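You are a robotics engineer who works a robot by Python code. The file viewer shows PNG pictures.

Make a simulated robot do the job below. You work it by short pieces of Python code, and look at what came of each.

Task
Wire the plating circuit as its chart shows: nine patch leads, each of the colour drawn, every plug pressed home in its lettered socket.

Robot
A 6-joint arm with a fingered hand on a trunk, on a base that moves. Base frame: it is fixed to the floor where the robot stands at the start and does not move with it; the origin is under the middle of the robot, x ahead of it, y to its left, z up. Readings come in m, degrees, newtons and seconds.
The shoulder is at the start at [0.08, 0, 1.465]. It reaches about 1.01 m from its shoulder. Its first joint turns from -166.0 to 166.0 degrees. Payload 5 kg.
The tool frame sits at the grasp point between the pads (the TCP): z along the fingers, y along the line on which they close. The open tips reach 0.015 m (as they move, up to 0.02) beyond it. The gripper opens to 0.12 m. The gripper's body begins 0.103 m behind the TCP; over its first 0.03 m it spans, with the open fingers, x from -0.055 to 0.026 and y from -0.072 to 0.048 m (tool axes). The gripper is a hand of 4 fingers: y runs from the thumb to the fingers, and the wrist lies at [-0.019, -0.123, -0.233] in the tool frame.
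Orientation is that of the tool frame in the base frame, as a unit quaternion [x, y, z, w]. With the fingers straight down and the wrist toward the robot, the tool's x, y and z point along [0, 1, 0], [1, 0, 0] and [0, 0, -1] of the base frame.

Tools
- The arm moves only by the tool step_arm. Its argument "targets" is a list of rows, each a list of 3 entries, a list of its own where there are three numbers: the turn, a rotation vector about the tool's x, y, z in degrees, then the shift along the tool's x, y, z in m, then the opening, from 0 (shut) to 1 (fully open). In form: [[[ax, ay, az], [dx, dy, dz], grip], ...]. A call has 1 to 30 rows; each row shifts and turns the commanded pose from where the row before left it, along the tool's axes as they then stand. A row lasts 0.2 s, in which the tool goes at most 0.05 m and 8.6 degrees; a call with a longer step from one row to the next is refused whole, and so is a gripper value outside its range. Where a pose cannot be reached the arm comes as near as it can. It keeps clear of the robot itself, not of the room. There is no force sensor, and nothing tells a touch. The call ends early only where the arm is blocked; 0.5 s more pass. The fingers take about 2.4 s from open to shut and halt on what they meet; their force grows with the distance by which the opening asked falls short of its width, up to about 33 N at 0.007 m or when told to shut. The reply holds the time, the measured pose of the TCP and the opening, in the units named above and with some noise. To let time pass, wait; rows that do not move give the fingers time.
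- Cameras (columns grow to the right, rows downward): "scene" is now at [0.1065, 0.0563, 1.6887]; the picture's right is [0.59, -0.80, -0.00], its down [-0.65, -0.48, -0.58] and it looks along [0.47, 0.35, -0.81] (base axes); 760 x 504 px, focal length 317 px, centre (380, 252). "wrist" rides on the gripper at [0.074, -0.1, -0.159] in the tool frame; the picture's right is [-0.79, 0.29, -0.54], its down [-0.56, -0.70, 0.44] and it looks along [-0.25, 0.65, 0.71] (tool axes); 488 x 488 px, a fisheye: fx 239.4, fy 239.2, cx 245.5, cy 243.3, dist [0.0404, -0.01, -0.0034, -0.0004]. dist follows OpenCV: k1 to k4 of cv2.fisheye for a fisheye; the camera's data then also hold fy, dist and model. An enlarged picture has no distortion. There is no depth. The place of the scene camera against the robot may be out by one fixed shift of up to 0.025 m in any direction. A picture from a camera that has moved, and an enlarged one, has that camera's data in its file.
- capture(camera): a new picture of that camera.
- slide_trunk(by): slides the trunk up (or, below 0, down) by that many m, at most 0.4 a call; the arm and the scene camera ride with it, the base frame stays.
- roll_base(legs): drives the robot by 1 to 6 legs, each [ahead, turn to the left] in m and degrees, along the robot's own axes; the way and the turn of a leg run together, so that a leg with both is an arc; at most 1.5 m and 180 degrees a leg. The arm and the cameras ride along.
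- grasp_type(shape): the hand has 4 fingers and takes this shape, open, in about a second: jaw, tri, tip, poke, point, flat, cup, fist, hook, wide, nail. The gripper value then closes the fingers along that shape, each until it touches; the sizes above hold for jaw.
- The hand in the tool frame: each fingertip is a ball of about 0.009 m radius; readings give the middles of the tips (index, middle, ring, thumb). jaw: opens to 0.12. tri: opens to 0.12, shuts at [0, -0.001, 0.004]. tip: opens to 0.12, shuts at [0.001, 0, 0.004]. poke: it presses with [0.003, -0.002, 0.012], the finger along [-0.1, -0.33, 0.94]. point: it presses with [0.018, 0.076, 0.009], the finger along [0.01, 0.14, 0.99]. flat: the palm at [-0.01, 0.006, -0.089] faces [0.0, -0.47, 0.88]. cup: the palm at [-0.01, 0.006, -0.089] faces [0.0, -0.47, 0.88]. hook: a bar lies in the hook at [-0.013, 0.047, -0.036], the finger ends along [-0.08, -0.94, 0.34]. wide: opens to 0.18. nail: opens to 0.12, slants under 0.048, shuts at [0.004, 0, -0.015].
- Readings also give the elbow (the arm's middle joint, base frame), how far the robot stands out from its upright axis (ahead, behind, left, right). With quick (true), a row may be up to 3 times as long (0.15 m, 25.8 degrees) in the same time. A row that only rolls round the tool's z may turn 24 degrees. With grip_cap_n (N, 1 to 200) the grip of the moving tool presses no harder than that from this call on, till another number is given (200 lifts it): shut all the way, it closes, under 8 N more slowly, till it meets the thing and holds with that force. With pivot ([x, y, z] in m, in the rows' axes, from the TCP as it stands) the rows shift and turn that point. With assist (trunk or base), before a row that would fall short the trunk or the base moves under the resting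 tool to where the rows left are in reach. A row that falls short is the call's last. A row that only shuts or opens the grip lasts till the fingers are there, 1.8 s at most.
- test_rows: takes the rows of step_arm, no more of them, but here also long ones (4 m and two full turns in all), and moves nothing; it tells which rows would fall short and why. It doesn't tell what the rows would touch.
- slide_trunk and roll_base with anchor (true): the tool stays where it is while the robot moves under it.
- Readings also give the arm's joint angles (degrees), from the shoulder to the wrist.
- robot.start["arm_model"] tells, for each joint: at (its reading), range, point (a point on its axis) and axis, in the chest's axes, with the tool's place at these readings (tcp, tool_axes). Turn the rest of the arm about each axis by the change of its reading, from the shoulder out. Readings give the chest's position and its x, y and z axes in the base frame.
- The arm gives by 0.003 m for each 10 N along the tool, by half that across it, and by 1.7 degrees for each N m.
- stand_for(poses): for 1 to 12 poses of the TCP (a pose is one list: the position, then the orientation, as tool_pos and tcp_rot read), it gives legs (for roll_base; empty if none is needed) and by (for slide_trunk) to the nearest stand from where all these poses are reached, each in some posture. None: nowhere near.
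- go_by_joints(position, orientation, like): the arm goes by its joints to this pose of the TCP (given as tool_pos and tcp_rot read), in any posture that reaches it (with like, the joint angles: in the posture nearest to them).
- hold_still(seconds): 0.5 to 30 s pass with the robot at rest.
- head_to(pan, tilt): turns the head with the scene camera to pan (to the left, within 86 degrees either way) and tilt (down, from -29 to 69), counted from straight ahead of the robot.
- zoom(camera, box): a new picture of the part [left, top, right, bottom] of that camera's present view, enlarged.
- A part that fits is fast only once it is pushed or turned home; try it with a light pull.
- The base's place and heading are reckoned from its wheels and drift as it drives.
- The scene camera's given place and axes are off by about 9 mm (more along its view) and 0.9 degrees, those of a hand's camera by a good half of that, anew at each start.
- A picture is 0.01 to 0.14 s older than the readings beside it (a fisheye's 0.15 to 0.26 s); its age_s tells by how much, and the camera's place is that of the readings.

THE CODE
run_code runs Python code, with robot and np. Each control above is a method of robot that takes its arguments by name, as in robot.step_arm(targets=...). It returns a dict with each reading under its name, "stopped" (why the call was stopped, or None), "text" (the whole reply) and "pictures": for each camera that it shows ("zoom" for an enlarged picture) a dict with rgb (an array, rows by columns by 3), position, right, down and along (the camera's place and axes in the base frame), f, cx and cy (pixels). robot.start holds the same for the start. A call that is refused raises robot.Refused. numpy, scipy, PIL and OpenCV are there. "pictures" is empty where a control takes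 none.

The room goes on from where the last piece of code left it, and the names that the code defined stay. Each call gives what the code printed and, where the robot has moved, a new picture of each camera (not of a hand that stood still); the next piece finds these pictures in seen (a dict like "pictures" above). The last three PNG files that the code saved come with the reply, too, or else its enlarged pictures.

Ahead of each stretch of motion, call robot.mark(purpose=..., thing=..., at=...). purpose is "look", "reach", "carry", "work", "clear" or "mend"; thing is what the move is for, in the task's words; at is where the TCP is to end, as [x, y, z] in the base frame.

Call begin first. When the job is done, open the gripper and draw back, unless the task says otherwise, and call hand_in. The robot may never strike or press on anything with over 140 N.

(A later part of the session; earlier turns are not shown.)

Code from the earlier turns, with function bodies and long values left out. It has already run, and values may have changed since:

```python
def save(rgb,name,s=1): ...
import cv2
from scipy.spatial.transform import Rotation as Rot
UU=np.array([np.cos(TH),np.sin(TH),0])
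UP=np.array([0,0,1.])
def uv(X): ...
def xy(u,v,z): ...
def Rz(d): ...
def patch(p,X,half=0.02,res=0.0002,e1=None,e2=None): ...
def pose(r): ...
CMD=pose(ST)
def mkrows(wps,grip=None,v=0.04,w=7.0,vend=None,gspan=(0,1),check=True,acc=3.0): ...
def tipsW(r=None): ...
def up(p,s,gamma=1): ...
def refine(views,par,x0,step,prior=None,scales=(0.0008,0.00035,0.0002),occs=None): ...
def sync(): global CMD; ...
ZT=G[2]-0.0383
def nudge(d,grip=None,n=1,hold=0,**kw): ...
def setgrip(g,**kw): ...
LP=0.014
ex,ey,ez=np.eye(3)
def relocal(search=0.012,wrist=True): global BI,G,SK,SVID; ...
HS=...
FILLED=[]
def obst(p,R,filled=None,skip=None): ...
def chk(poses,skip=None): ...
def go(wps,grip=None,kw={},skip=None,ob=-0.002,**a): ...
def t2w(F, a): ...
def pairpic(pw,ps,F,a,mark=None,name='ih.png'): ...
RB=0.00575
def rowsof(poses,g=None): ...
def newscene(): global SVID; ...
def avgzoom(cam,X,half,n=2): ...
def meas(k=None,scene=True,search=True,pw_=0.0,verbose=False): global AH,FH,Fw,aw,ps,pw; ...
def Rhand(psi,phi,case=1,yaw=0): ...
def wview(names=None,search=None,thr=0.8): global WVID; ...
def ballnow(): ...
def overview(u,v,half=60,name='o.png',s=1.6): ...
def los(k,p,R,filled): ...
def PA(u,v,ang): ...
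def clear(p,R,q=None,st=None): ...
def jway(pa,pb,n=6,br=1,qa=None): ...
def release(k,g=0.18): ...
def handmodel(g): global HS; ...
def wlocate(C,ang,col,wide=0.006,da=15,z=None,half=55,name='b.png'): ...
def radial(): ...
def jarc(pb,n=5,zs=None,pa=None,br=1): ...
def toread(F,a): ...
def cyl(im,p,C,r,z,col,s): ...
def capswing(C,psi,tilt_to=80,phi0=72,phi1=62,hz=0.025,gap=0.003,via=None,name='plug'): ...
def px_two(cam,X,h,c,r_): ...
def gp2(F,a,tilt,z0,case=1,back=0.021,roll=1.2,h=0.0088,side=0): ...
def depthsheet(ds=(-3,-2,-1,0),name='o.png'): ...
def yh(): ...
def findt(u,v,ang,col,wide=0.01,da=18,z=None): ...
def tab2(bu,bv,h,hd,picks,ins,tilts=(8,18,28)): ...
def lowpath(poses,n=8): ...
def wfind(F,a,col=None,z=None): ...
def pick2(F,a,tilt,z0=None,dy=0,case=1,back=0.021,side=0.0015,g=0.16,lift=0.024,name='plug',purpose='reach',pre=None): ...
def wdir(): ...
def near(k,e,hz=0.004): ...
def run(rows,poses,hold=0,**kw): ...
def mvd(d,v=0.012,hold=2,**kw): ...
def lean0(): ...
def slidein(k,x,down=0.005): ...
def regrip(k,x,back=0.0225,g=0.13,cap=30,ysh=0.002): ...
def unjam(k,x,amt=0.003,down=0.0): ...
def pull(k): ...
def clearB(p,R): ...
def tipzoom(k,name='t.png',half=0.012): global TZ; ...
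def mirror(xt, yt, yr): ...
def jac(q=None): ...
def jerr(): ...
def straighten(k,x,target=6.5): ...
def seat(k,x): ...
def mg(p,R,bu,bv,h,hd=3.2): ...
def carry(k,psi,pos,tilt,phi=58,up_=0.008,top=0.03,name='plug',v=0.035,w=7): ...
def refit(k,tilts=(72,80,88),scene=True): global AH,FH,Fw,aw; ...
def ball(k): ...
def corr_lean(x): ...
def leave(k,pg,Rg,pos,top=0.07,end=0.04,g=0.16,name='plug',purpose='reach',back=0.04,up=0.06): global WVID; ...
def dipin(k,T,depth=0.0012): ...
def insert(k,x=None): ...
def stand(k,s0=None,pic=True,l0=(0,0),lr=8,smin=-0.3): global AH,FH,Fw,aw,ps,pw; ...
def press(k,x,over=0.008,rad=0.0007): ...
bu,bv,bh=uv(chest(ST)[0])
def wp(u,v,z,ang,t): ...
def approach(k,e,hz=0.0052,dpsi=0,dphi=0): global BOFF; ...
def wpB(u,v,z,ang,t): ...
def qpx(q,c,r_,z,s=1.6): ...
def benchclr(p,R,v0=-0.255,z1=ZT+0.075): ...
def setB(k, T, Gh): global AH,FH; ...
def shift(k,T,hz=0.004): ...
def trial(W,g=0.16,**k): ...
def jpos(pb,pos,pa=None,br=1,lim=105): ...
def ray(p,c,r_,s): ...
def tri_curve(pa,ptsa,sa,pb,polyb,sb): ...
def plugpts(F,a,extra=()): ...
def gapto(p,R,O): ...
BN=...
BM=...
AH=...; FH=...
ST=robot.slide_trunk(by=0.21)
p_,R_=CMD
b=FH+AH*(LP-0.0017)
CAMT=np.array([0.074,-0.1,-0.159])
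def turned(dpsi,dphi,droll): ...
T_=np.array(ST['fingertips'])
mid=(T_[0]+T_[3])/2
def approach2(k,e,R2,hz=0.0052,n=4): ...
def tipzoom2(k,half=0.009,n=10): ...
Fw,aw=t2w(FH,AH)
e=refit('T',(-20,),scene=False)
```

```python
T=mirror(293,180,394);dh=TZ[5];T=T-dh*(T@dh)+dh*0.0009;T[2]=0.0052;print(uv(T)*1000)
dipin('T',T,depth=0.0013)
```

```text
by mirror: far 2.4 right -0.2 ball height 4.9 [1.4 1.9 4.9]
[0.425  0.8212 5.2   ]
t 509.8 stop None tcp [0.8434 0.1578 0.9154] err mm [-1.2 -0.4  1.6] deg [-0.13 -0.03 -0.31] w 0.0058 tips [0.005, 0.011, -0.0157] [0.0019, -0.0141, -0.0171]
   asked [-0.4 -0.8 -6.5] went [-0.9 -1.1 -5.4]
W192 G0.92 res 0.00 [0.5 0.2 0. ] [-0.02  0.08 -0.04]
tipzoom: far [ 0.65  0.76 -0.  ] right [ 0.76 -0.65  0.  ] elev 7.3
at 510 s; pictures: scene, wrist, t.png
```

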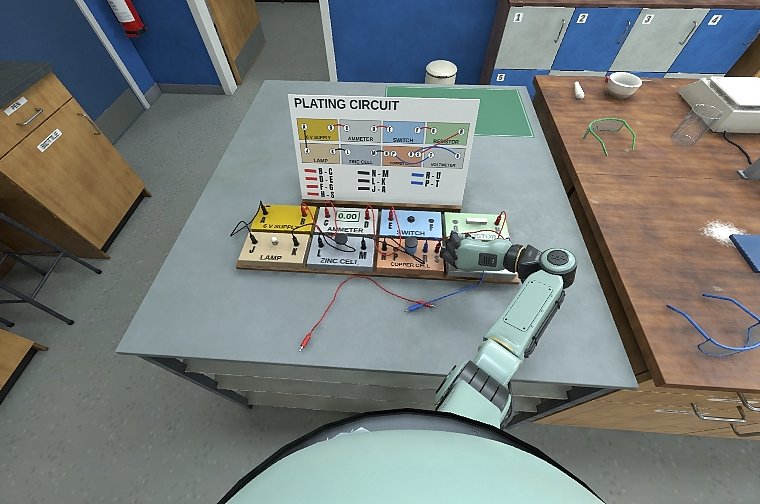

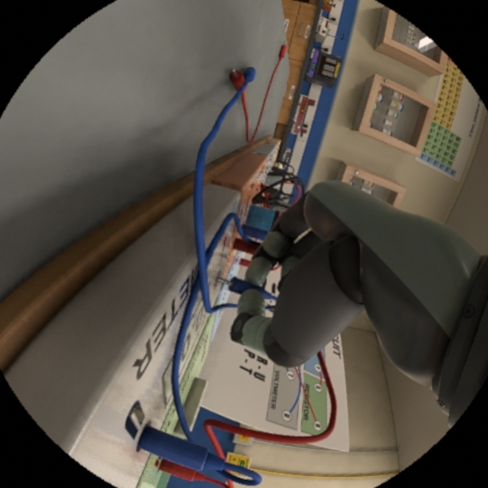

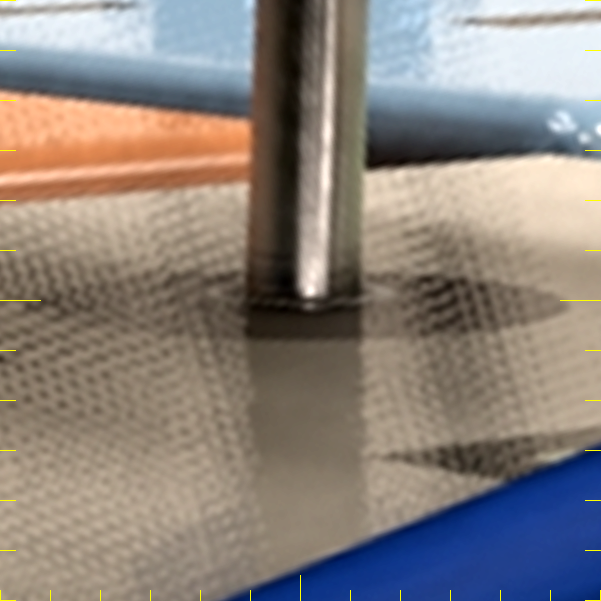

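```python
print(lean0());x=stand('T',12,l0=lean0(),lr=4)
```

```text
(19, 20)
W193 G0.92 res 0.00 [ 0.5  0.2 -0. ] [-0.03  0.08 -0.05]
in hand F [20.2 -6.1 -8.8] tilt 85.2 yaw -12.7 tip [33.8 -9.2 -7.7] grip back 17.9 off [-0.7 -0.6  6.1]
pin showing 11.9 mm, top leans fwd 17.0 left 16.9 deg [ 0.  -0.1] score 38.6
at 510 s; pictures: ih.png
```

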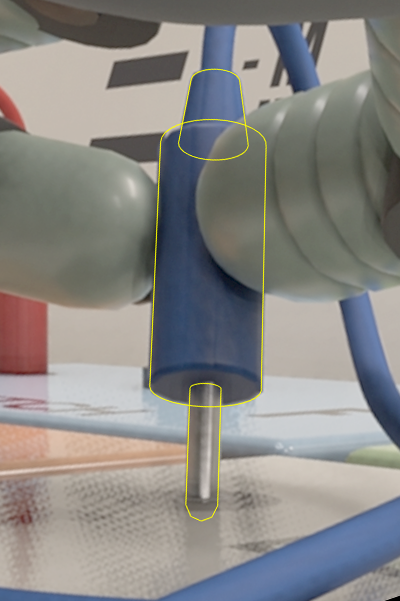

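```python
x[1]+=0.8;x[2]+=0.8
x=straighten('T',x)
```

```text
shift [-9.3 -9.1 -0. ] down 6.2
nearest obstacle S 6
t 511.5 stop None tcp [0.834  0.1492 0.9102] err mm [-1.2  0.1 -0.2] deg [ 0.02 -0.02 -0.27] w 0.0035 tips [0.0049, 0.0105, -0.0143] [0.0017, -0.0127, -0.0163]
no sockets
in hand F [17.3 -3.3 -2.4] tilt 68.9 yaw -6.2 tip [30.3 -4.8  2.6] grip back 17.8 off [-2.5 -0.3  6.5]
pin showing 6.9 mm, top leans fwd 3.6 left 4.8 deg [-0.1 -0.5] score 39.0
at 512 s; pictures: scene, wrist, ih.png
```

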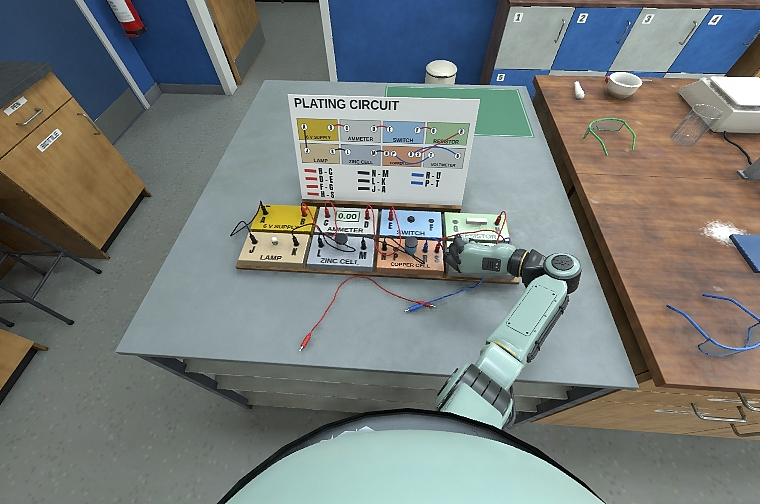

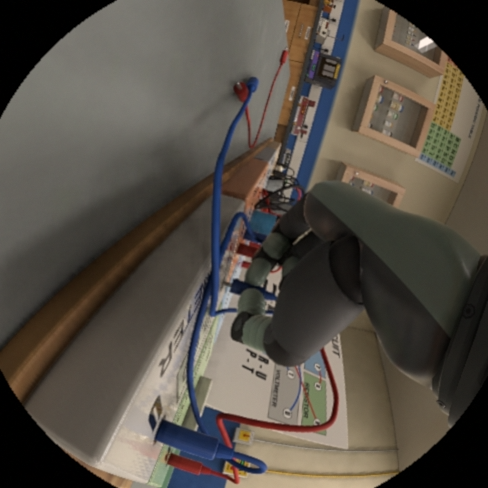

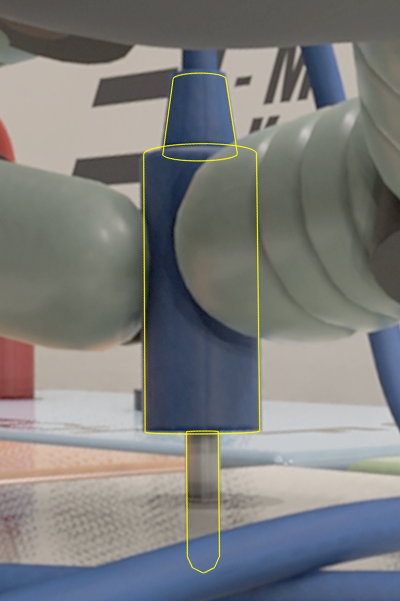

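```python
def regrip2(k,x,R2,back=0.022,g=0.13,cap=30,ysh=0.002):
    T=np.array(ST['fingertips']);mid=(T[0]+T[3])/2;b=(FH-mid)@AH;off=FH-AH*b-mid;off[1]=0;p0,Rm=pose(ST)
    o=Rm@off;o[2]=0;o*=np.clip(np.linalg.norm(o),0.005,0.0072)/np.linalg.norm(o);d=corr_lean(x)+o+UP*(back-b)-yh()*ysh
    p_,R_=CMD;d=d+(p0-p_)*[.5,.5,1]+UP*(0.001 if back>b+0.002 else -0.001)
    def at(s,dd):
        R=Rot.from_rotvec(Rot.from_matrix(R2@R_.T).as_rotvec()*s).as_matrix()@R_;return p_+R_@mid+dd-R@mid,R
    poses=[(p_,R_),at(.35,d*[.35,.35,.5]),at(.7,d*[.7,.7,.85]),at(1,d),at(1,d)];rows=rowsof(poses,g);rows[-1][2]=0.0;chk(poses,k)
    r=run(rows,poses,grip_cap_n=cap);print('   asked',(uv(d)*1000).round(1),'went',(uv(pose(r)[0]+pose(r)[1]@mid-p0-Rm@mid)*1000).round(1));return stand(k,x[0],lr=6)
p_,R_=CMD
x[1]*=0.7;x[2]*=0.7
x=regrip2('T',x,turned(0,-6,3))
T_=np.array(ST['fingertips']);print('gap',np.linalg.norm(T_[0]-T_[3])*1000)
```

```text
nearest obstacle S 13
t 514.6 stop None tcp [0.8396 0.1484 0.9131] err mm [-0.8  0.4 -0.7] deg [ 0.08 -0.01  0.03] w 0.0068 tips [0.0052, 0.0121, -0.0149] [0.0036, -0.0125, -0.0184]
   asked [ 5.5 -0.7  5. ] went [ 5.9 -0.4  4.5]
W195 G0.94 res 0.00 [ 0.2 -0.8  0.4] [ 0.16  0.05 -0.  ]
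in hand F [22.  -0.6 -4.4] tilt 55.6 yaw 0.7 tip [33.6 -0.4  3.5] grip back 21.5 off [-0.1 -0.6  0.2]
pin showing 7.0 mm, top leans fwd -2.0 left -1.4 deg [-0.1  0. ] score 33.5
gap 24.89919677419334
at 515 s; pictures: scene, wrist, ih.png
```

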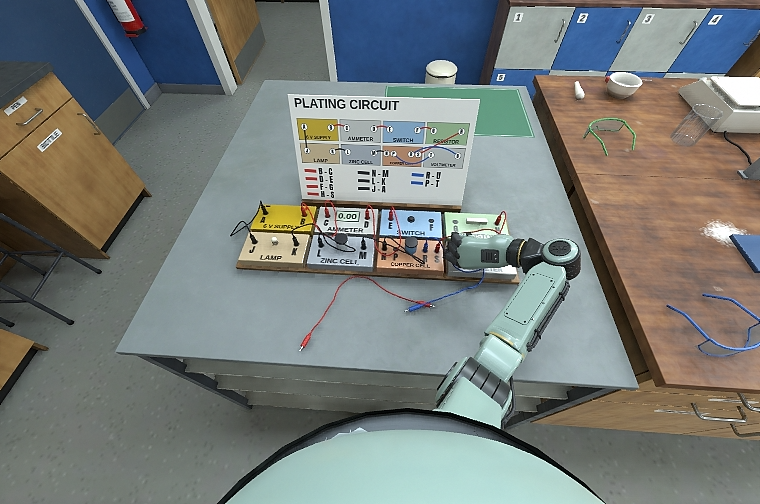

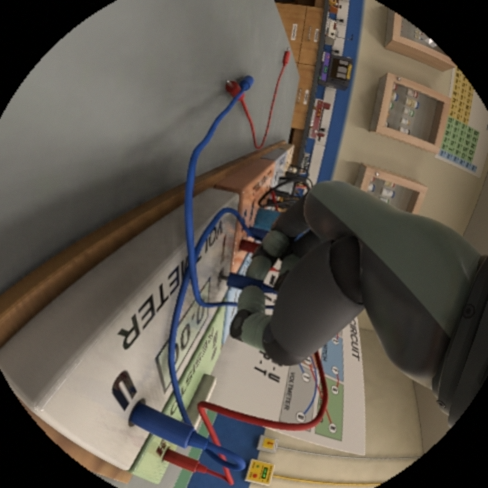

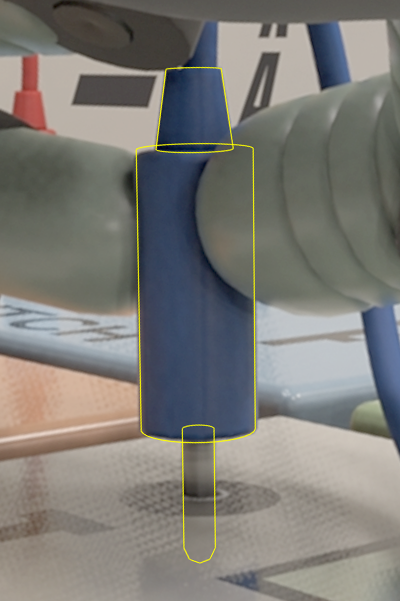

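```python
x[1]*=0.5;x[2]*=0.5
x=press('T',x)
```

```text
t 516.0 stop None tcp [0.8388 0.1477 0.9044] err mm [-1.5 -0.8  6.1] deg [ 0.07 -0.06  0.  ] w 0.0068 tips [0.0052, 0.0121, -0.0149] [0.0013, -0.0124, -0.0182]
W196 G0.89 res 0.00 [-0.6 -0.4  0.1] [ 0.08 -0.08  0.05]
in hand F [21.4 -0.9 -5.5] tilt 55.4 yaw 0.5 tip [33.  -0.8  2.5] grip back 21.3 off [ 0.7 -0.9 -1. ]
pin showing -0.3 mm, top leans fwd -2.4 left -1.3 deg [-0.1 -0.1] score 26.3
tipzoom: far [ 0.64  0.77 -0.  ] right [ 0.77 -0.64  0.  ] elev 10.8
at 516 s; pictures: scene, wrist, ih.png, t.png
```

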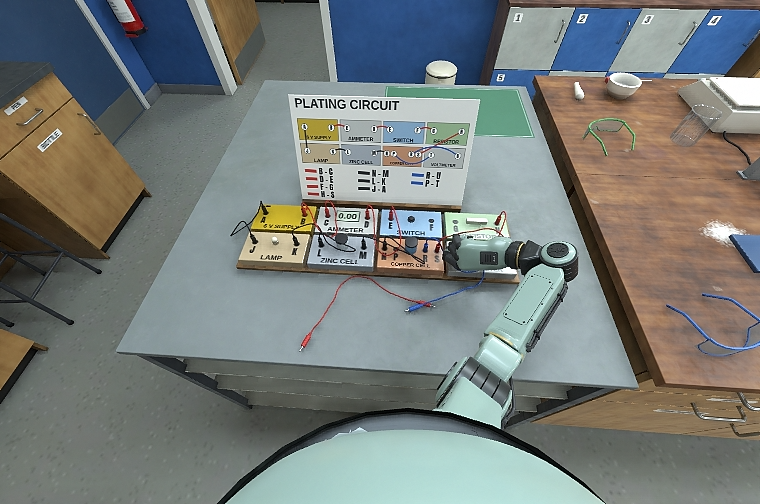

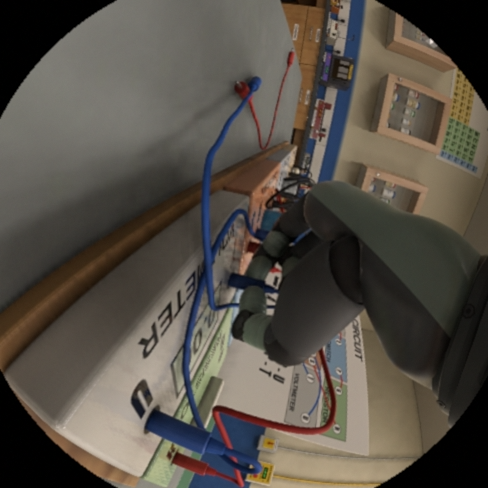

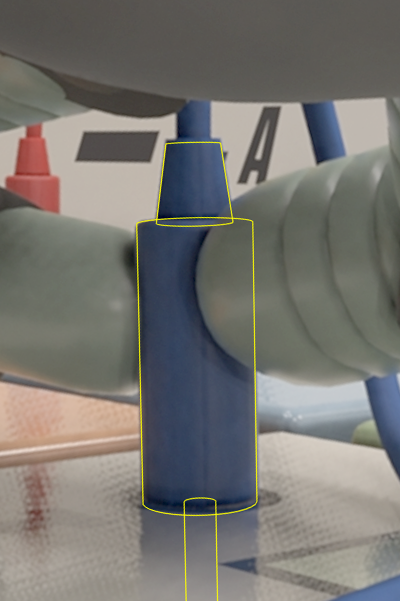

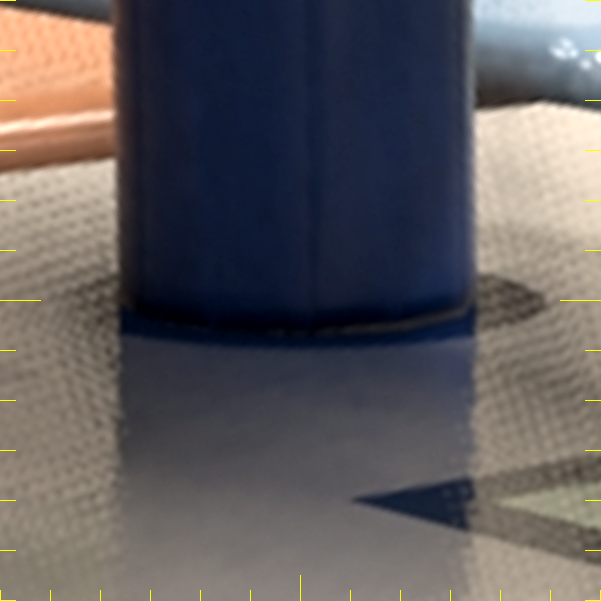

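```python
x=pull('T');tipzoom('T',half=0.01)
q=overview(0.665,0.24,20)
w=avgzoom('wrist',xy(0.665,0.24,0.857),30,2);save(up(w,1.5,.7),'w.png')
```

```text
t 518.1 stop None tcp [0.8393 0.1472 0.9087] err mm [-0.1 -0.8 -0.7] deg [ 0.07 -0.06  0.  ] w 0.006 tips [0.0055, 0.0129, -0.0138] [0.0037, -0.0142, -0.0164]
hand rose 4.3
W197 G0.94 res 0.00 [ 0.1 -0.4  0.2] [ 0.08  0.02 -0.  ]
in hand F [24.  -0.2 -2.7] tilt 56.3 yaw 3.6 tip [35.6  0.6  5. ] grip back 23.0 off [ 0.3 -1.  -0.3]
pin showing -0.3 mm, top leans fwd -0.6 left -3.8 deg [ 0.4 -0.3] score 24.6
T holds
tipzoom: far [ 0.64  0.77 -0.  ] right [ 0.77 -0.64  0.  ] elev 11.8
at 518 s; pictures: scene, wrist, t.png, o.png, w.png
```

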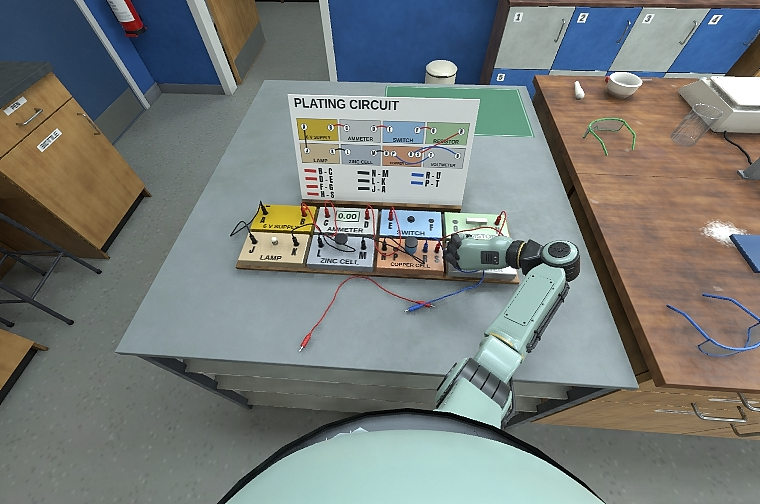

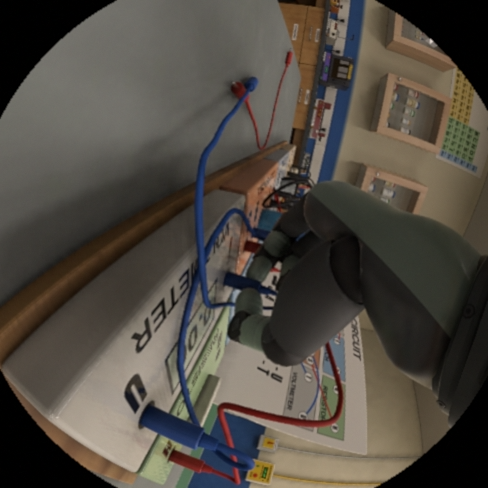

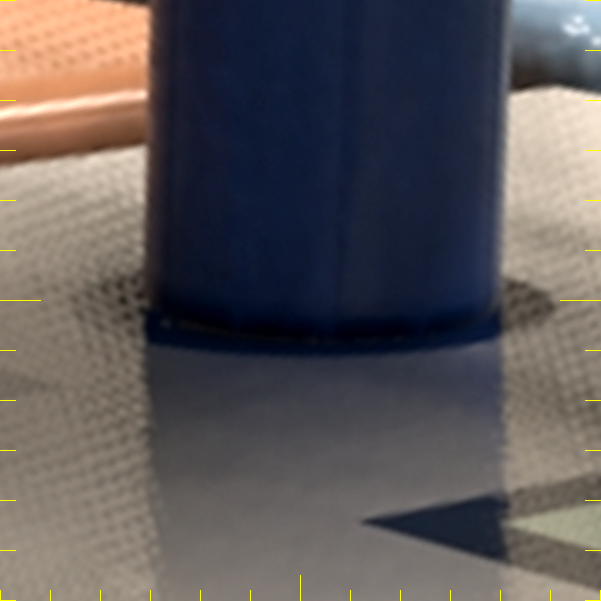

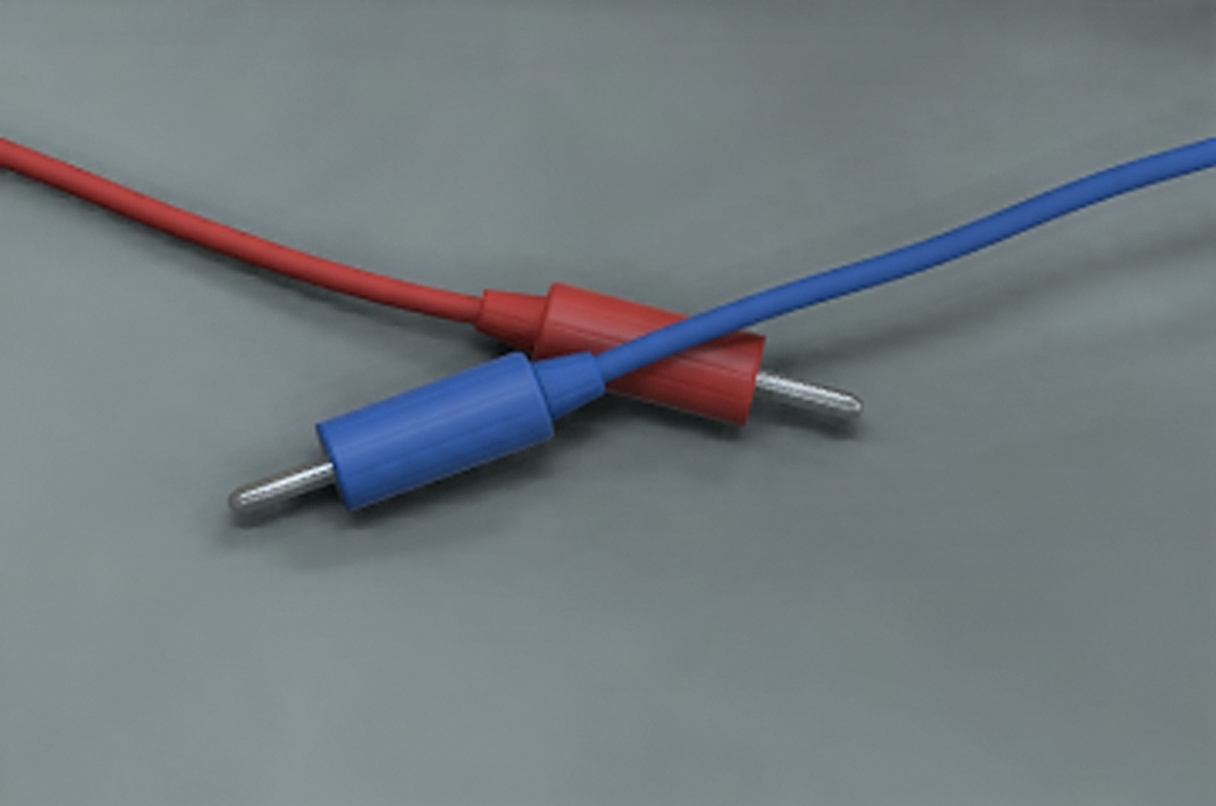

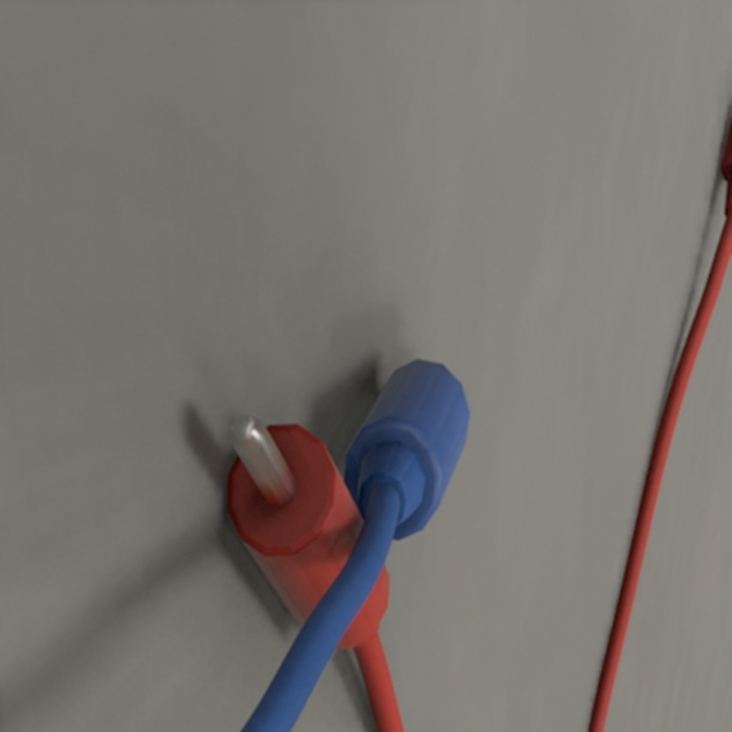

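```python
name='second plug of blue lead P-T'
p,R,h=release('T');handmodel(0.18)
W=[(p+h*0.014+UP*0.010,R),(p+h*0.065+UP*0.042,R)]
rows,poses=mkrows(W,0.14,v=0.03,gspan=(0.5,1));chk(poses,'T');run(rows,poses)
robot.mark(purpose='reach',thing=name,at=xy(0.655,0.255,0.85).tolist())
ST=robot.slide_trunk(by=0.09);sync();handmodel(0.14);WVID=None;newscene();wview()
q=overview(0.76,0.2,62)
```

```text
t 519.0 stop None tcp [0.839  0.1467 0.9103] err mm [-0.4 -1.4  0.9] deg [ 0.12  0.03 -0.12] w 0.0212 tips [0.004, 0.0201, -0.0141] [0.0026, -0.0213, -0.016]
plan: rows 6 margin 6 jump 0 min|j6| 100 clear [0.016 0.154 0.015] qend [  46.   21.    0.   86.   69. -109. -148.]
nearest obstacle S 12
t 520.7 stop None tcp [0.777  0.1272 0.9509] err mm [-0.2  0.7 -1.4] deg [-0.04 -0.04  0.15] w 0.016 tips [0.0052, 0.0152, -0.0159] [0.0029, -0.0169, -0.0182]
scene: few sockets 2
W199 F0.92 G0.96 res 0.02 [ 0.1 -0.3 -0.2] [0.1  0.02 0.01]
at 522 s; pictures: scene, wrist, o.png
```

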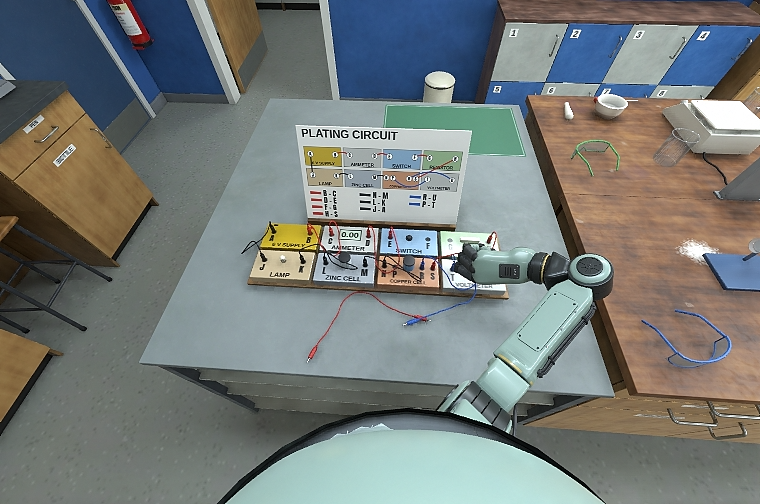

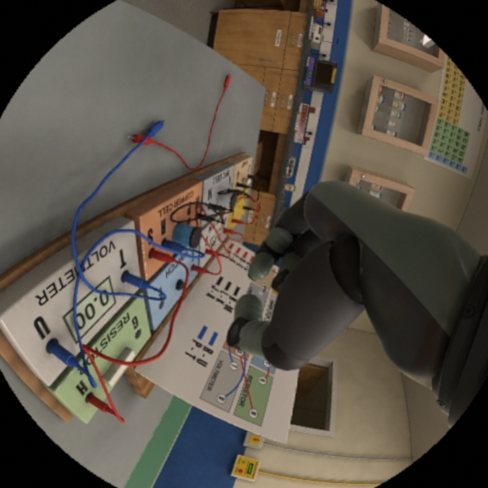

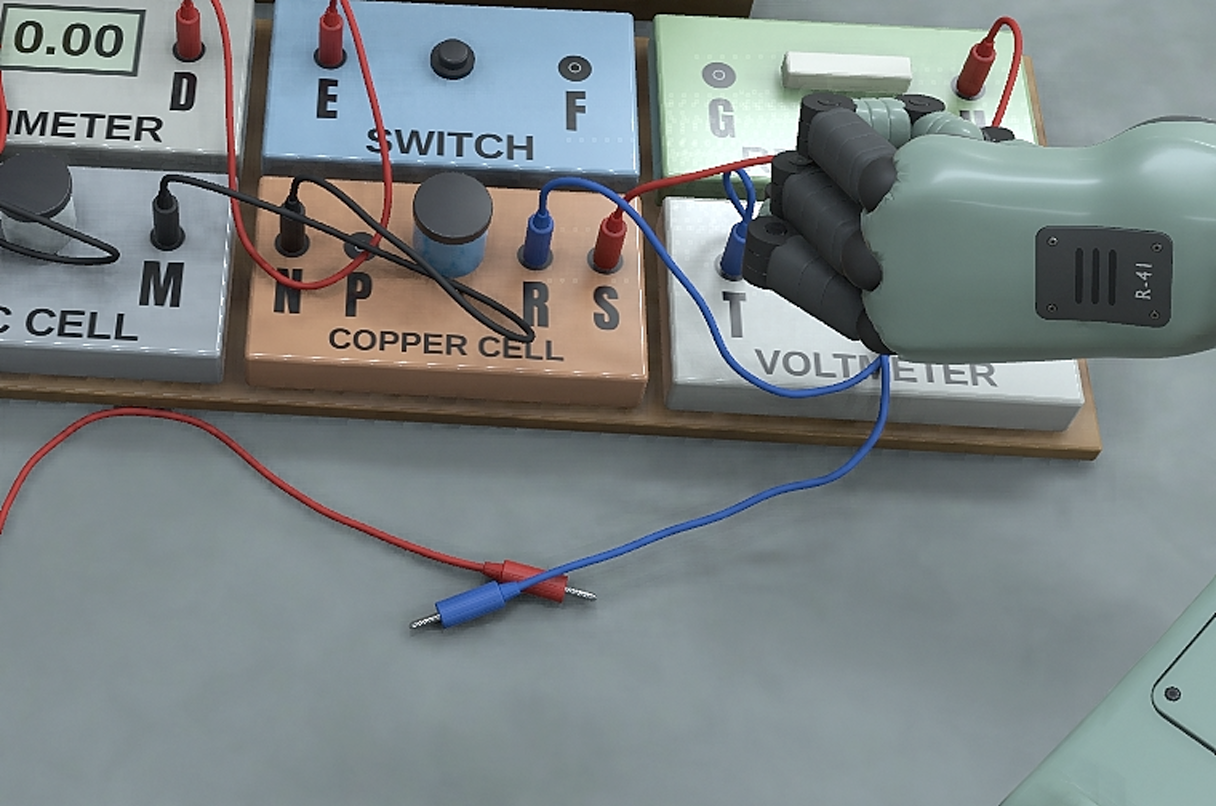

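```python
Fr,ar,im2=findt(*uv(qpx(q,565,589,ZT+RB))[:2],-101,'r',wide=0.004,da=12)
C=qpx(q,442,615,ZT+0.0065);ps=avgzoom('scene',C+xy(0.005,-0.01,0)-xy(0,0,0),21,2);pw=avgzoom('wrist',C+xy(0.005,-0.01,0)-xy(0,0,0),22,2)
def par(x):
    a=PA(0,0,x[2])[1]*np.cos(np.radians(x[3]))-UP*np.sin(np.radians(x[3]));return xy(x[0]/1000,x[1]/1000,ZT+0.0058*np.cos(np.radians(x[3]))+x[4]/1000),a
c=uv(C)*1000
res=sorted([refine([pw,ps],par,[c[0],c[1],an,pt,0],[1,1,2,2,.5],lambda x:2*x[4]**2,(0.0008,0.0004,0.0002),[None,None]) for an in (106,112) for pt in (4,10,16)],key=lambda t:-t[1])
for x_,s in res[:3]:print(x_.round(1),round(s,1))
Fb,ab=par(res[0][0]);pairpic(pw,ps,Fb,ab,None)
O=plugpts(Fr,ar,[qpx(q,*c_,ZT+0.0025) for c_ in np.linspace((482,568),(400,543),10)])
print(uv(Fb),uv(Fr))
```

```text
plug [0.675  0.2199 0.8568] ang -103.7 score 26.2 shift [-0.1  0.   0. ]
[660.1 273.1 112.4   7.2  -0.5] 50.3
[660.1 273.1 112.5   7.2  -0.5] 50.3
[660.1 273.1 112.5   7.2  -0.5] 50.3
[0.6601 0.2731 0.8562] [0.675  0.2199 0.8568]
at 522 s; pictures: ih.png
```

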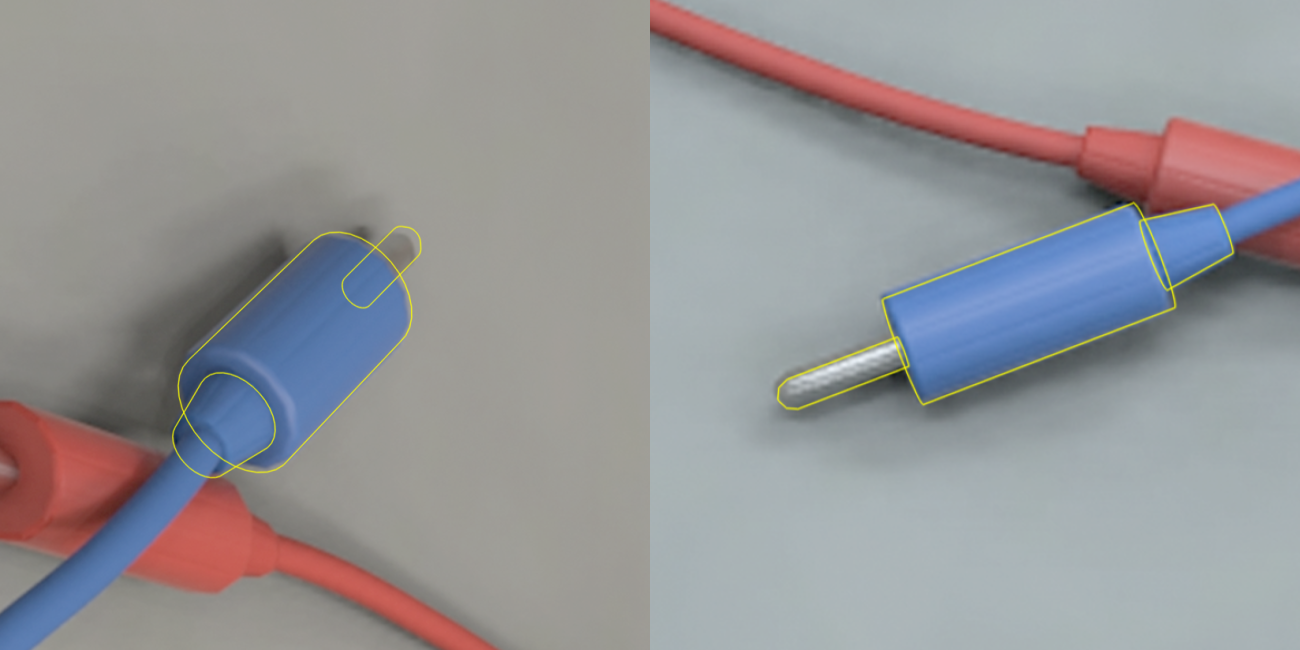

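```python
af=ab*[1,1,0];af/=np.linalg.norm(af)
def gpx(Fx,back,dy,t,dz,roll):
    Pn=Fx-af*back;return gp2(Pn,Rz(dy)@af,t,ZT+dz,case=1,back=0,roll=roll,side=0.0005)
for g in (0.12,0.14):
  handmodel(g)
  for back in (0.015,0.018):
    for dy in (5,15,22):
        pr=gpx(Fb,back,dy,22,0.003,3.5);C=HS[:,:3]@pr[1].T+pr[0]
        print(g,back,dy,gapto(*pr,O),'bottoms',((C[[0,3,1,10],2]-HS[[0,3,1,10],3]-ZT)*1000).round(1),mg(*pr,bu,bv,1.48),clearB(*pr))
handmodel(0.14)
```

```text
0.12 0.015 5 (1.1, (0, 14)) bottoms [3.2 5.2 1.3 3.5] 18[J2 1 J4 91] module 39.2(26) plate 36.2(24)
0.12 0.015 15 (1.6, (2, 16)) bottoms [3.2 5.2 1.3 3.5] 22[J2 5 J4 86] module 32.6(27) plate 31.5(24)
0.12 0.015 22 (1.1, (3, 18)) bottoms [3.2 5.2 1.3 3.5] 19[J2 8 J4 82] module 29.1(27) plate 29.0(24)
0.12 0.018 5 (0.3, (0, 13)) bottoms [3.2 5.2 1.3 3.5] 18[J2 2 J4 90] module 38.1(26) plate 35.1(24)
0.12 0.018 15 (1.4, (2, 16)) bottoms [3.2 5.2 1.3 3.5] 22[J2 6 J4 85] module 31.5(26) plate 30.4(24)
0.12 0.018 22 (1.2, (3, 18)) bottoms [3.2 5.2 1.3 3.5] 19[J2 9 J4 82] module 28.0(26) plate 28.0(24)
0.14 0.015 5 (0.7, (0, 14)) bottoms [3.3 5.2 1.2 3.5] 18[J2 1 J4 91] module 39.2(26) plate 36.0(5)
0.14 0.015 15 (1.7, (2, 16)) bottoms [3.3 5.2 1.2 3.5] 22[J2 5 J4 86] module 32.6(27) plate 31.5(24)
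0.14 0.015 22 (1.1, (3, 19)) bottoms [3.3 5.2 1.2 3.5] 19[J2 8 J4 82] module 29.1(27) plate 29.0(24)
0.14 0.018 5 (-0.1, (0, 14)) bottoms [3.3 5.2 1.2 3.5] 18[J2 2 J4 90] module 38.1(26) plate 35.0(5)
0.14 0.018 15 (1.1, (0, 14)) bottoms [3.3 5.2 1.2 3.5] 22[J2 6 J4 85] module 31.5(26) plate 30.4(24)
0.14 0.018 22 (1.4, (3, 18)) bottoms [3.3 5.2 1.2 3.5] 19[J2 9 J4 82] module 28.0(26) plate 28.0(24)
at 522 s; pictures: none, as the robot has not moved
```

```python
pg,Rg=gpx(Fb,0.018,15,22,0.003,3.5)
W=jpos((pg+UP*0.05,Rg),[(0.73,0.175,1.005),(0.69,0.22,0.95)])+[(pg+UP*0.028,Rg)]
rows,poses=mkrows(W,0.13,w=8,v=0.045);lowpath(poses);chk(poses);run(rows,poses,hold=2);sync();handmodel(0.13);WVID=None
F2,a2=wfind(Fb,ab)
```

```text
plan: rows 16 margin 6 jump 1 min|j6| 95 clear [0.031 0.216 0.029] qend [ 33.   6.   0.  91.  45. -95. -55.]
(0.78 0.13 0.145) (0.76 0.14 0.134) (0.74 0.17 0.115) (0.72 0.19 0.093) (0.70 0.21 0.070) (0.69 0.23 0.048) (0.67 0.25 0.026) (0.67 0.26 -0.002)
nearest obstacle S 72
t 526.0 stop None tcp [0.6654 0.2615 0.8739] err mm [-1.5  1.6 -0.6] deg [-0.13 -0.14 -0.11] w 0.0166 tips [0.0042, 0.018, -0.0145] [0.003, -0.0179, -0.0153]
wrist fit shift [ 0.3  0.4 -0. ] dang -0.4 score 19.2
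at 526 s; pictures: scene, wrist, b.png
```

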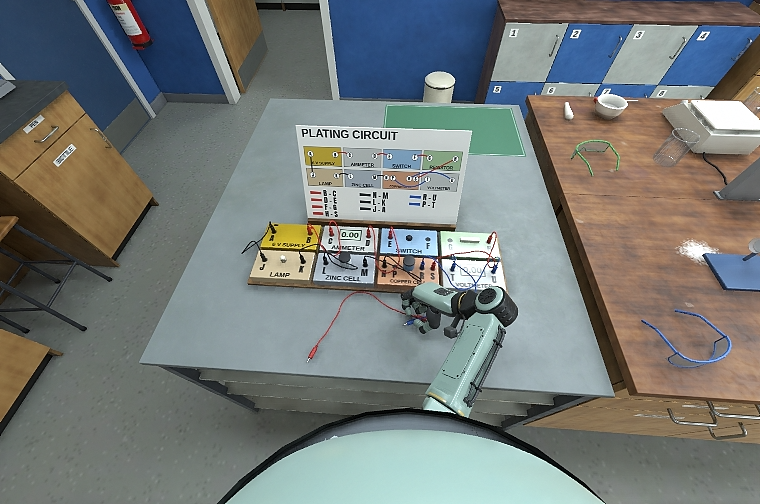

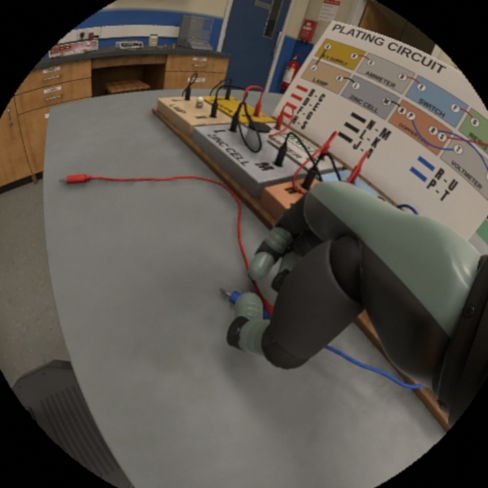

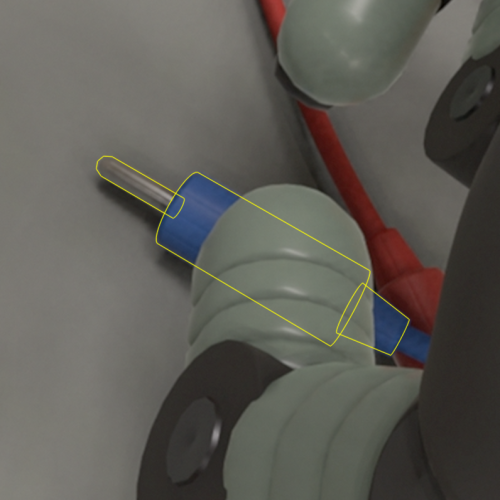

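```python
Fm=(Fb+F2)/2;pg,Rg=gpx(Fm,0.018,15,22,0.0024,3.5)
robot.mark(purpose='reach',thing=name,at=pg.tolist())
go([(pg+UP*0.012,Rg),(pg,Rg)],0.13,v=0.02,check=False)
T=tipsW()[[0,3]];print('tips above table',((T[:,2]-ZT)*1000).round(1),'mid-plug',(uv(T.mean(0)-(Fm-ab*0.018))*1000).round(1))
assert (T[:,2]-ZT).max()<0.0155
setgrip(0,grip_cap_n=5)
robot.mark(purpose='carry',thing=name,at=(pg+UP*0.024).tolist())
r=nudge([0,0,0.024],n=3);T=np.array(r['fingertips']);gap=1000*np.linalg.norm(T[0]-T[3]);print('tip gap %.1f'%gap);sync();handmodel(0)
t=np.radians(90-22-5);AH=np.array([np.sin(t),0,np.cos(t)]);mid=(T[0]+T[3])/2
FH=mid+np.array([0,-0.001,0])+AH*0.0175+np.array([-AH[2],0,AH[0]])*0.0055
```

```text
plan: rows 4 margin 20 jump 0 min|j6| 92 clear [0.003 0.254 0.001] qend [ 33.   6.   0.  85.  45. -92. -58.]
nearest obstacle S 70
t 527.1 stop None tcp [0.6665 0.2603 0.8471] err mm [-0.5  0.3  1.2] deg [ 0.01  0.19 -0.18] w 0.0165 tips [0.0042, 0.018, -0.0145] [0.003, -0.0179, -0.0153]
tips above table [12.1 10.3] mid-plug [0.2 1.1 3.8]
t 528.3 stop None tcp [0.6664 0.2601 0.8473] err mm [-0.6  0.1  1.4] deg [0.31 0.44 0.03] w 0.0073 tips [0.0047, 0.0108, -0.0151] [0.003, -0.0149, -0.0169]
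t 529.4 stop None tcp [0.6663 0.2607 0.8698] err mm [-0.8  0.6 -0.1] deg [0.3  0.08 0.02] w 0.0072 tips [0.0047, 0.0108, -0.0151] [0.003, -0.0149, -0.0169]
tip gap 25.8
at 529 s; pictures: scene, wrist
```

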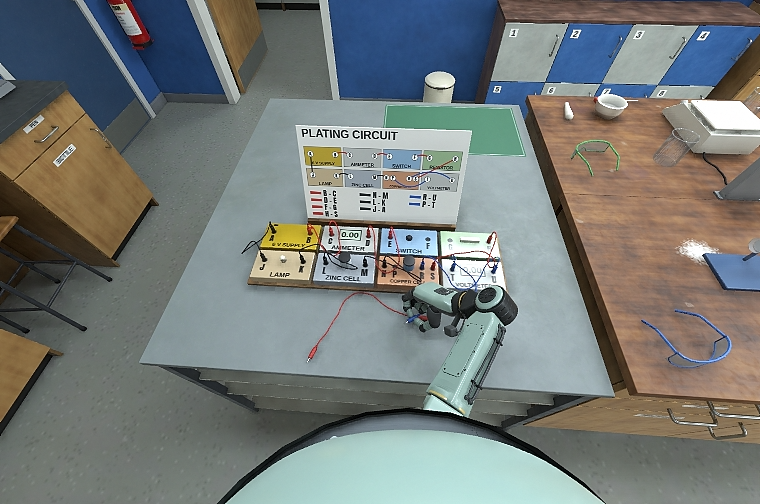

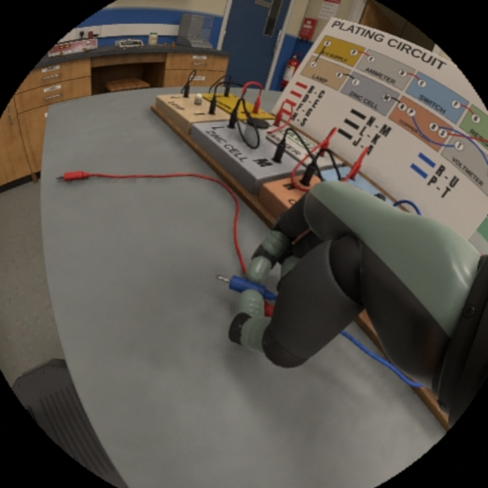

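```python
SCN=True
meas(None)
mid=(np.array(ST['fingertips'])[0]+np.array(ST['fingertips'])[3])/2;b=FH+AH*(LP-0.0017)
CAB=np.array([np.r_[x_,0.0018] for L in (BN,BM) for x,y in zip(L,L[1:]) for x_ in np.linspace(x,y,5)])
for psi in (0,10,20,30):
  for phi in (50,55):
    R2=Rhand(psi,phi,1);p2=SK['P']-R2@b;hh=-R2[:,2].copy();hh[2]=0;hh/=np.linalg.norm(hh)
    p3=SK['P']+UP*0.025+hh*0.007-R2@mid;p4=SK['P']+UP*0.020+hh*0.002-R2@mid
    print(psi,phi,'lean %.0f'%np.degrees(np.arccos(-(R2@AH)[2])),[' '.join('%s %.0f'%(k_,obst(p_,R2)[k_]*1000) for k_ in ('N','M','cu')) for p_ in (p2,p3,p4)],'L%.0f'%(los('P',p2,R2,FILLED)*1000),mg(p4,R2,bu,bv,1.48))
```

```text
no sockets
in hand F [19.1 -1.5 -4.1] tilt 60.3 yaw 3.6 tip [31.2 -0.6  2.8] grip back 19.1 off [-1.3 -0.7  2.4]
0 50 lean 11 ['N 18 M 31 cu 12', 'N 6 M 23 cu 22', 'N 9 M 19 cu 17'] L12 30[J2 14 J4 78]
0 55 lean 6 ['N 14 M 23 cu 14', 'N 4 M 16 cu 21', 'N 6 M 12 cu 17'] L12 31[J2 15 J4 75]
10 50 lean 11 ['N 17 M 30 cu 10', 'N 6 M 20 cu 20', 'N 8 M 18 cu 15'] L16 26[J2 9 J4 85]
10 55 lean 6 ['N 13 M 22 cu 13', 'N 4 M 14 cu 20', 'N 5 M 10 cu 15'] L16 26[J2 9 J4 82]
20 50 lean 11 ['N 17 M 26 cu 8', 'N 5 M 16 cu 18', 'N 7 M 14 cu 13'] L20 22[J2 5 J4 90]
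20 55 lean 6 ['N 13 M 18 cu 11', 'N 3 M 9 cu 18', 'N 5 M 7 cu 13'] L20 22[J2 5 J4 87]
30 50 lean 11 ['N 13 M 25 cu 5', 'N 5 M 13 cu 15', 'N 5 M 13 cu 10'] L23 18[J2 2 J4 93]
30 55 lean 6 ['N 11 M 18 cu 8', 'N 3 M 9 cu 15', 'N 3 M 7 cu 11'] L23 18[J2 1 J4 91]
at 529 s; pictures: ih.png
```

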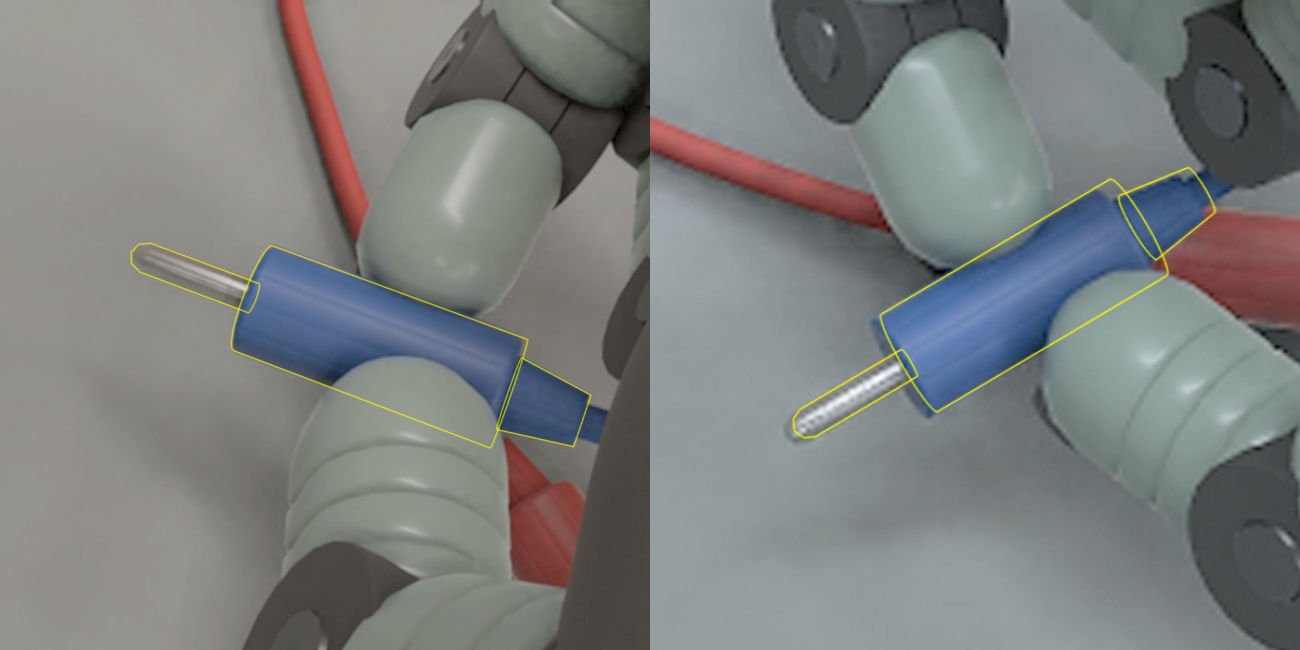

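```python
Rh=Rhand(12,52,1);ph=SK['P']+UP*0.0095-Rh@b
W=jpos((ph+UP*0.065+UU*0.008,Rh),[(0.675,0.265,0.93),(0.72,0.28,0.985),(0.785,0.295,1.0)])+[(ph+UP*0.02+UU*0.007,Rh),(ph+UP*0.004+UU*0.004,Rh),(ph,Rh)]
rows,poses=mkrows(W,v=0.03,w=8);lowpath(poses);assert chk(poses)>0
robot.mark(purpose='carry',thing=name+' to socket P',at=ph.tolist());run(rows,poses,hold=2);newscene()
e=meas('P');tipzoom('P',half=0.016)
```

```text
plan: rows 16 margin 12 jump 1 min|j6| 62 clear [0.027 0.116 0.025] qend [-15.   8.   0.  89. -51. -62.  -2.]
(0.67 0.26 -0.010) (0.67 0.26 0.016) (0.69 0.27 0.053) (0.72 0.28 0.086) (0.77 0.29 0.100) (0.81 0.30 0.101) (0.84 0.30 0.072) (0.83 0.30 0.034)
nearest obstacle cu 12
t 533.1 stop None tcp [0.8281 0.2961 0.9249] err mm [-0.7 -1.2  1.2] deg [ 0.05 -0.   -0.27] w 0.0071 tips [0.0047, 0.0108, -0.0151] [0.003, -0.0149, -0.0169]
scene: few sockets 2
no sockets
in hand F [19.7 -1.8 -4.6] tilt 67.2 yaw 1.0 tip [32.6 -1.6  0.8] grip back 19.0 off [-1.7 -0.1  4. ]
ball-socket mm [0.1 1.6 9.9] axis [-0.041  0.257 -0.965] lean 15.1
tipzoom: far [ 0.7  -0.71  0.  ] right [-0.71 -0.7   0.  ] elev 21.8
at 533 s; pictures: scene, wrist, ih.png, t.png
```

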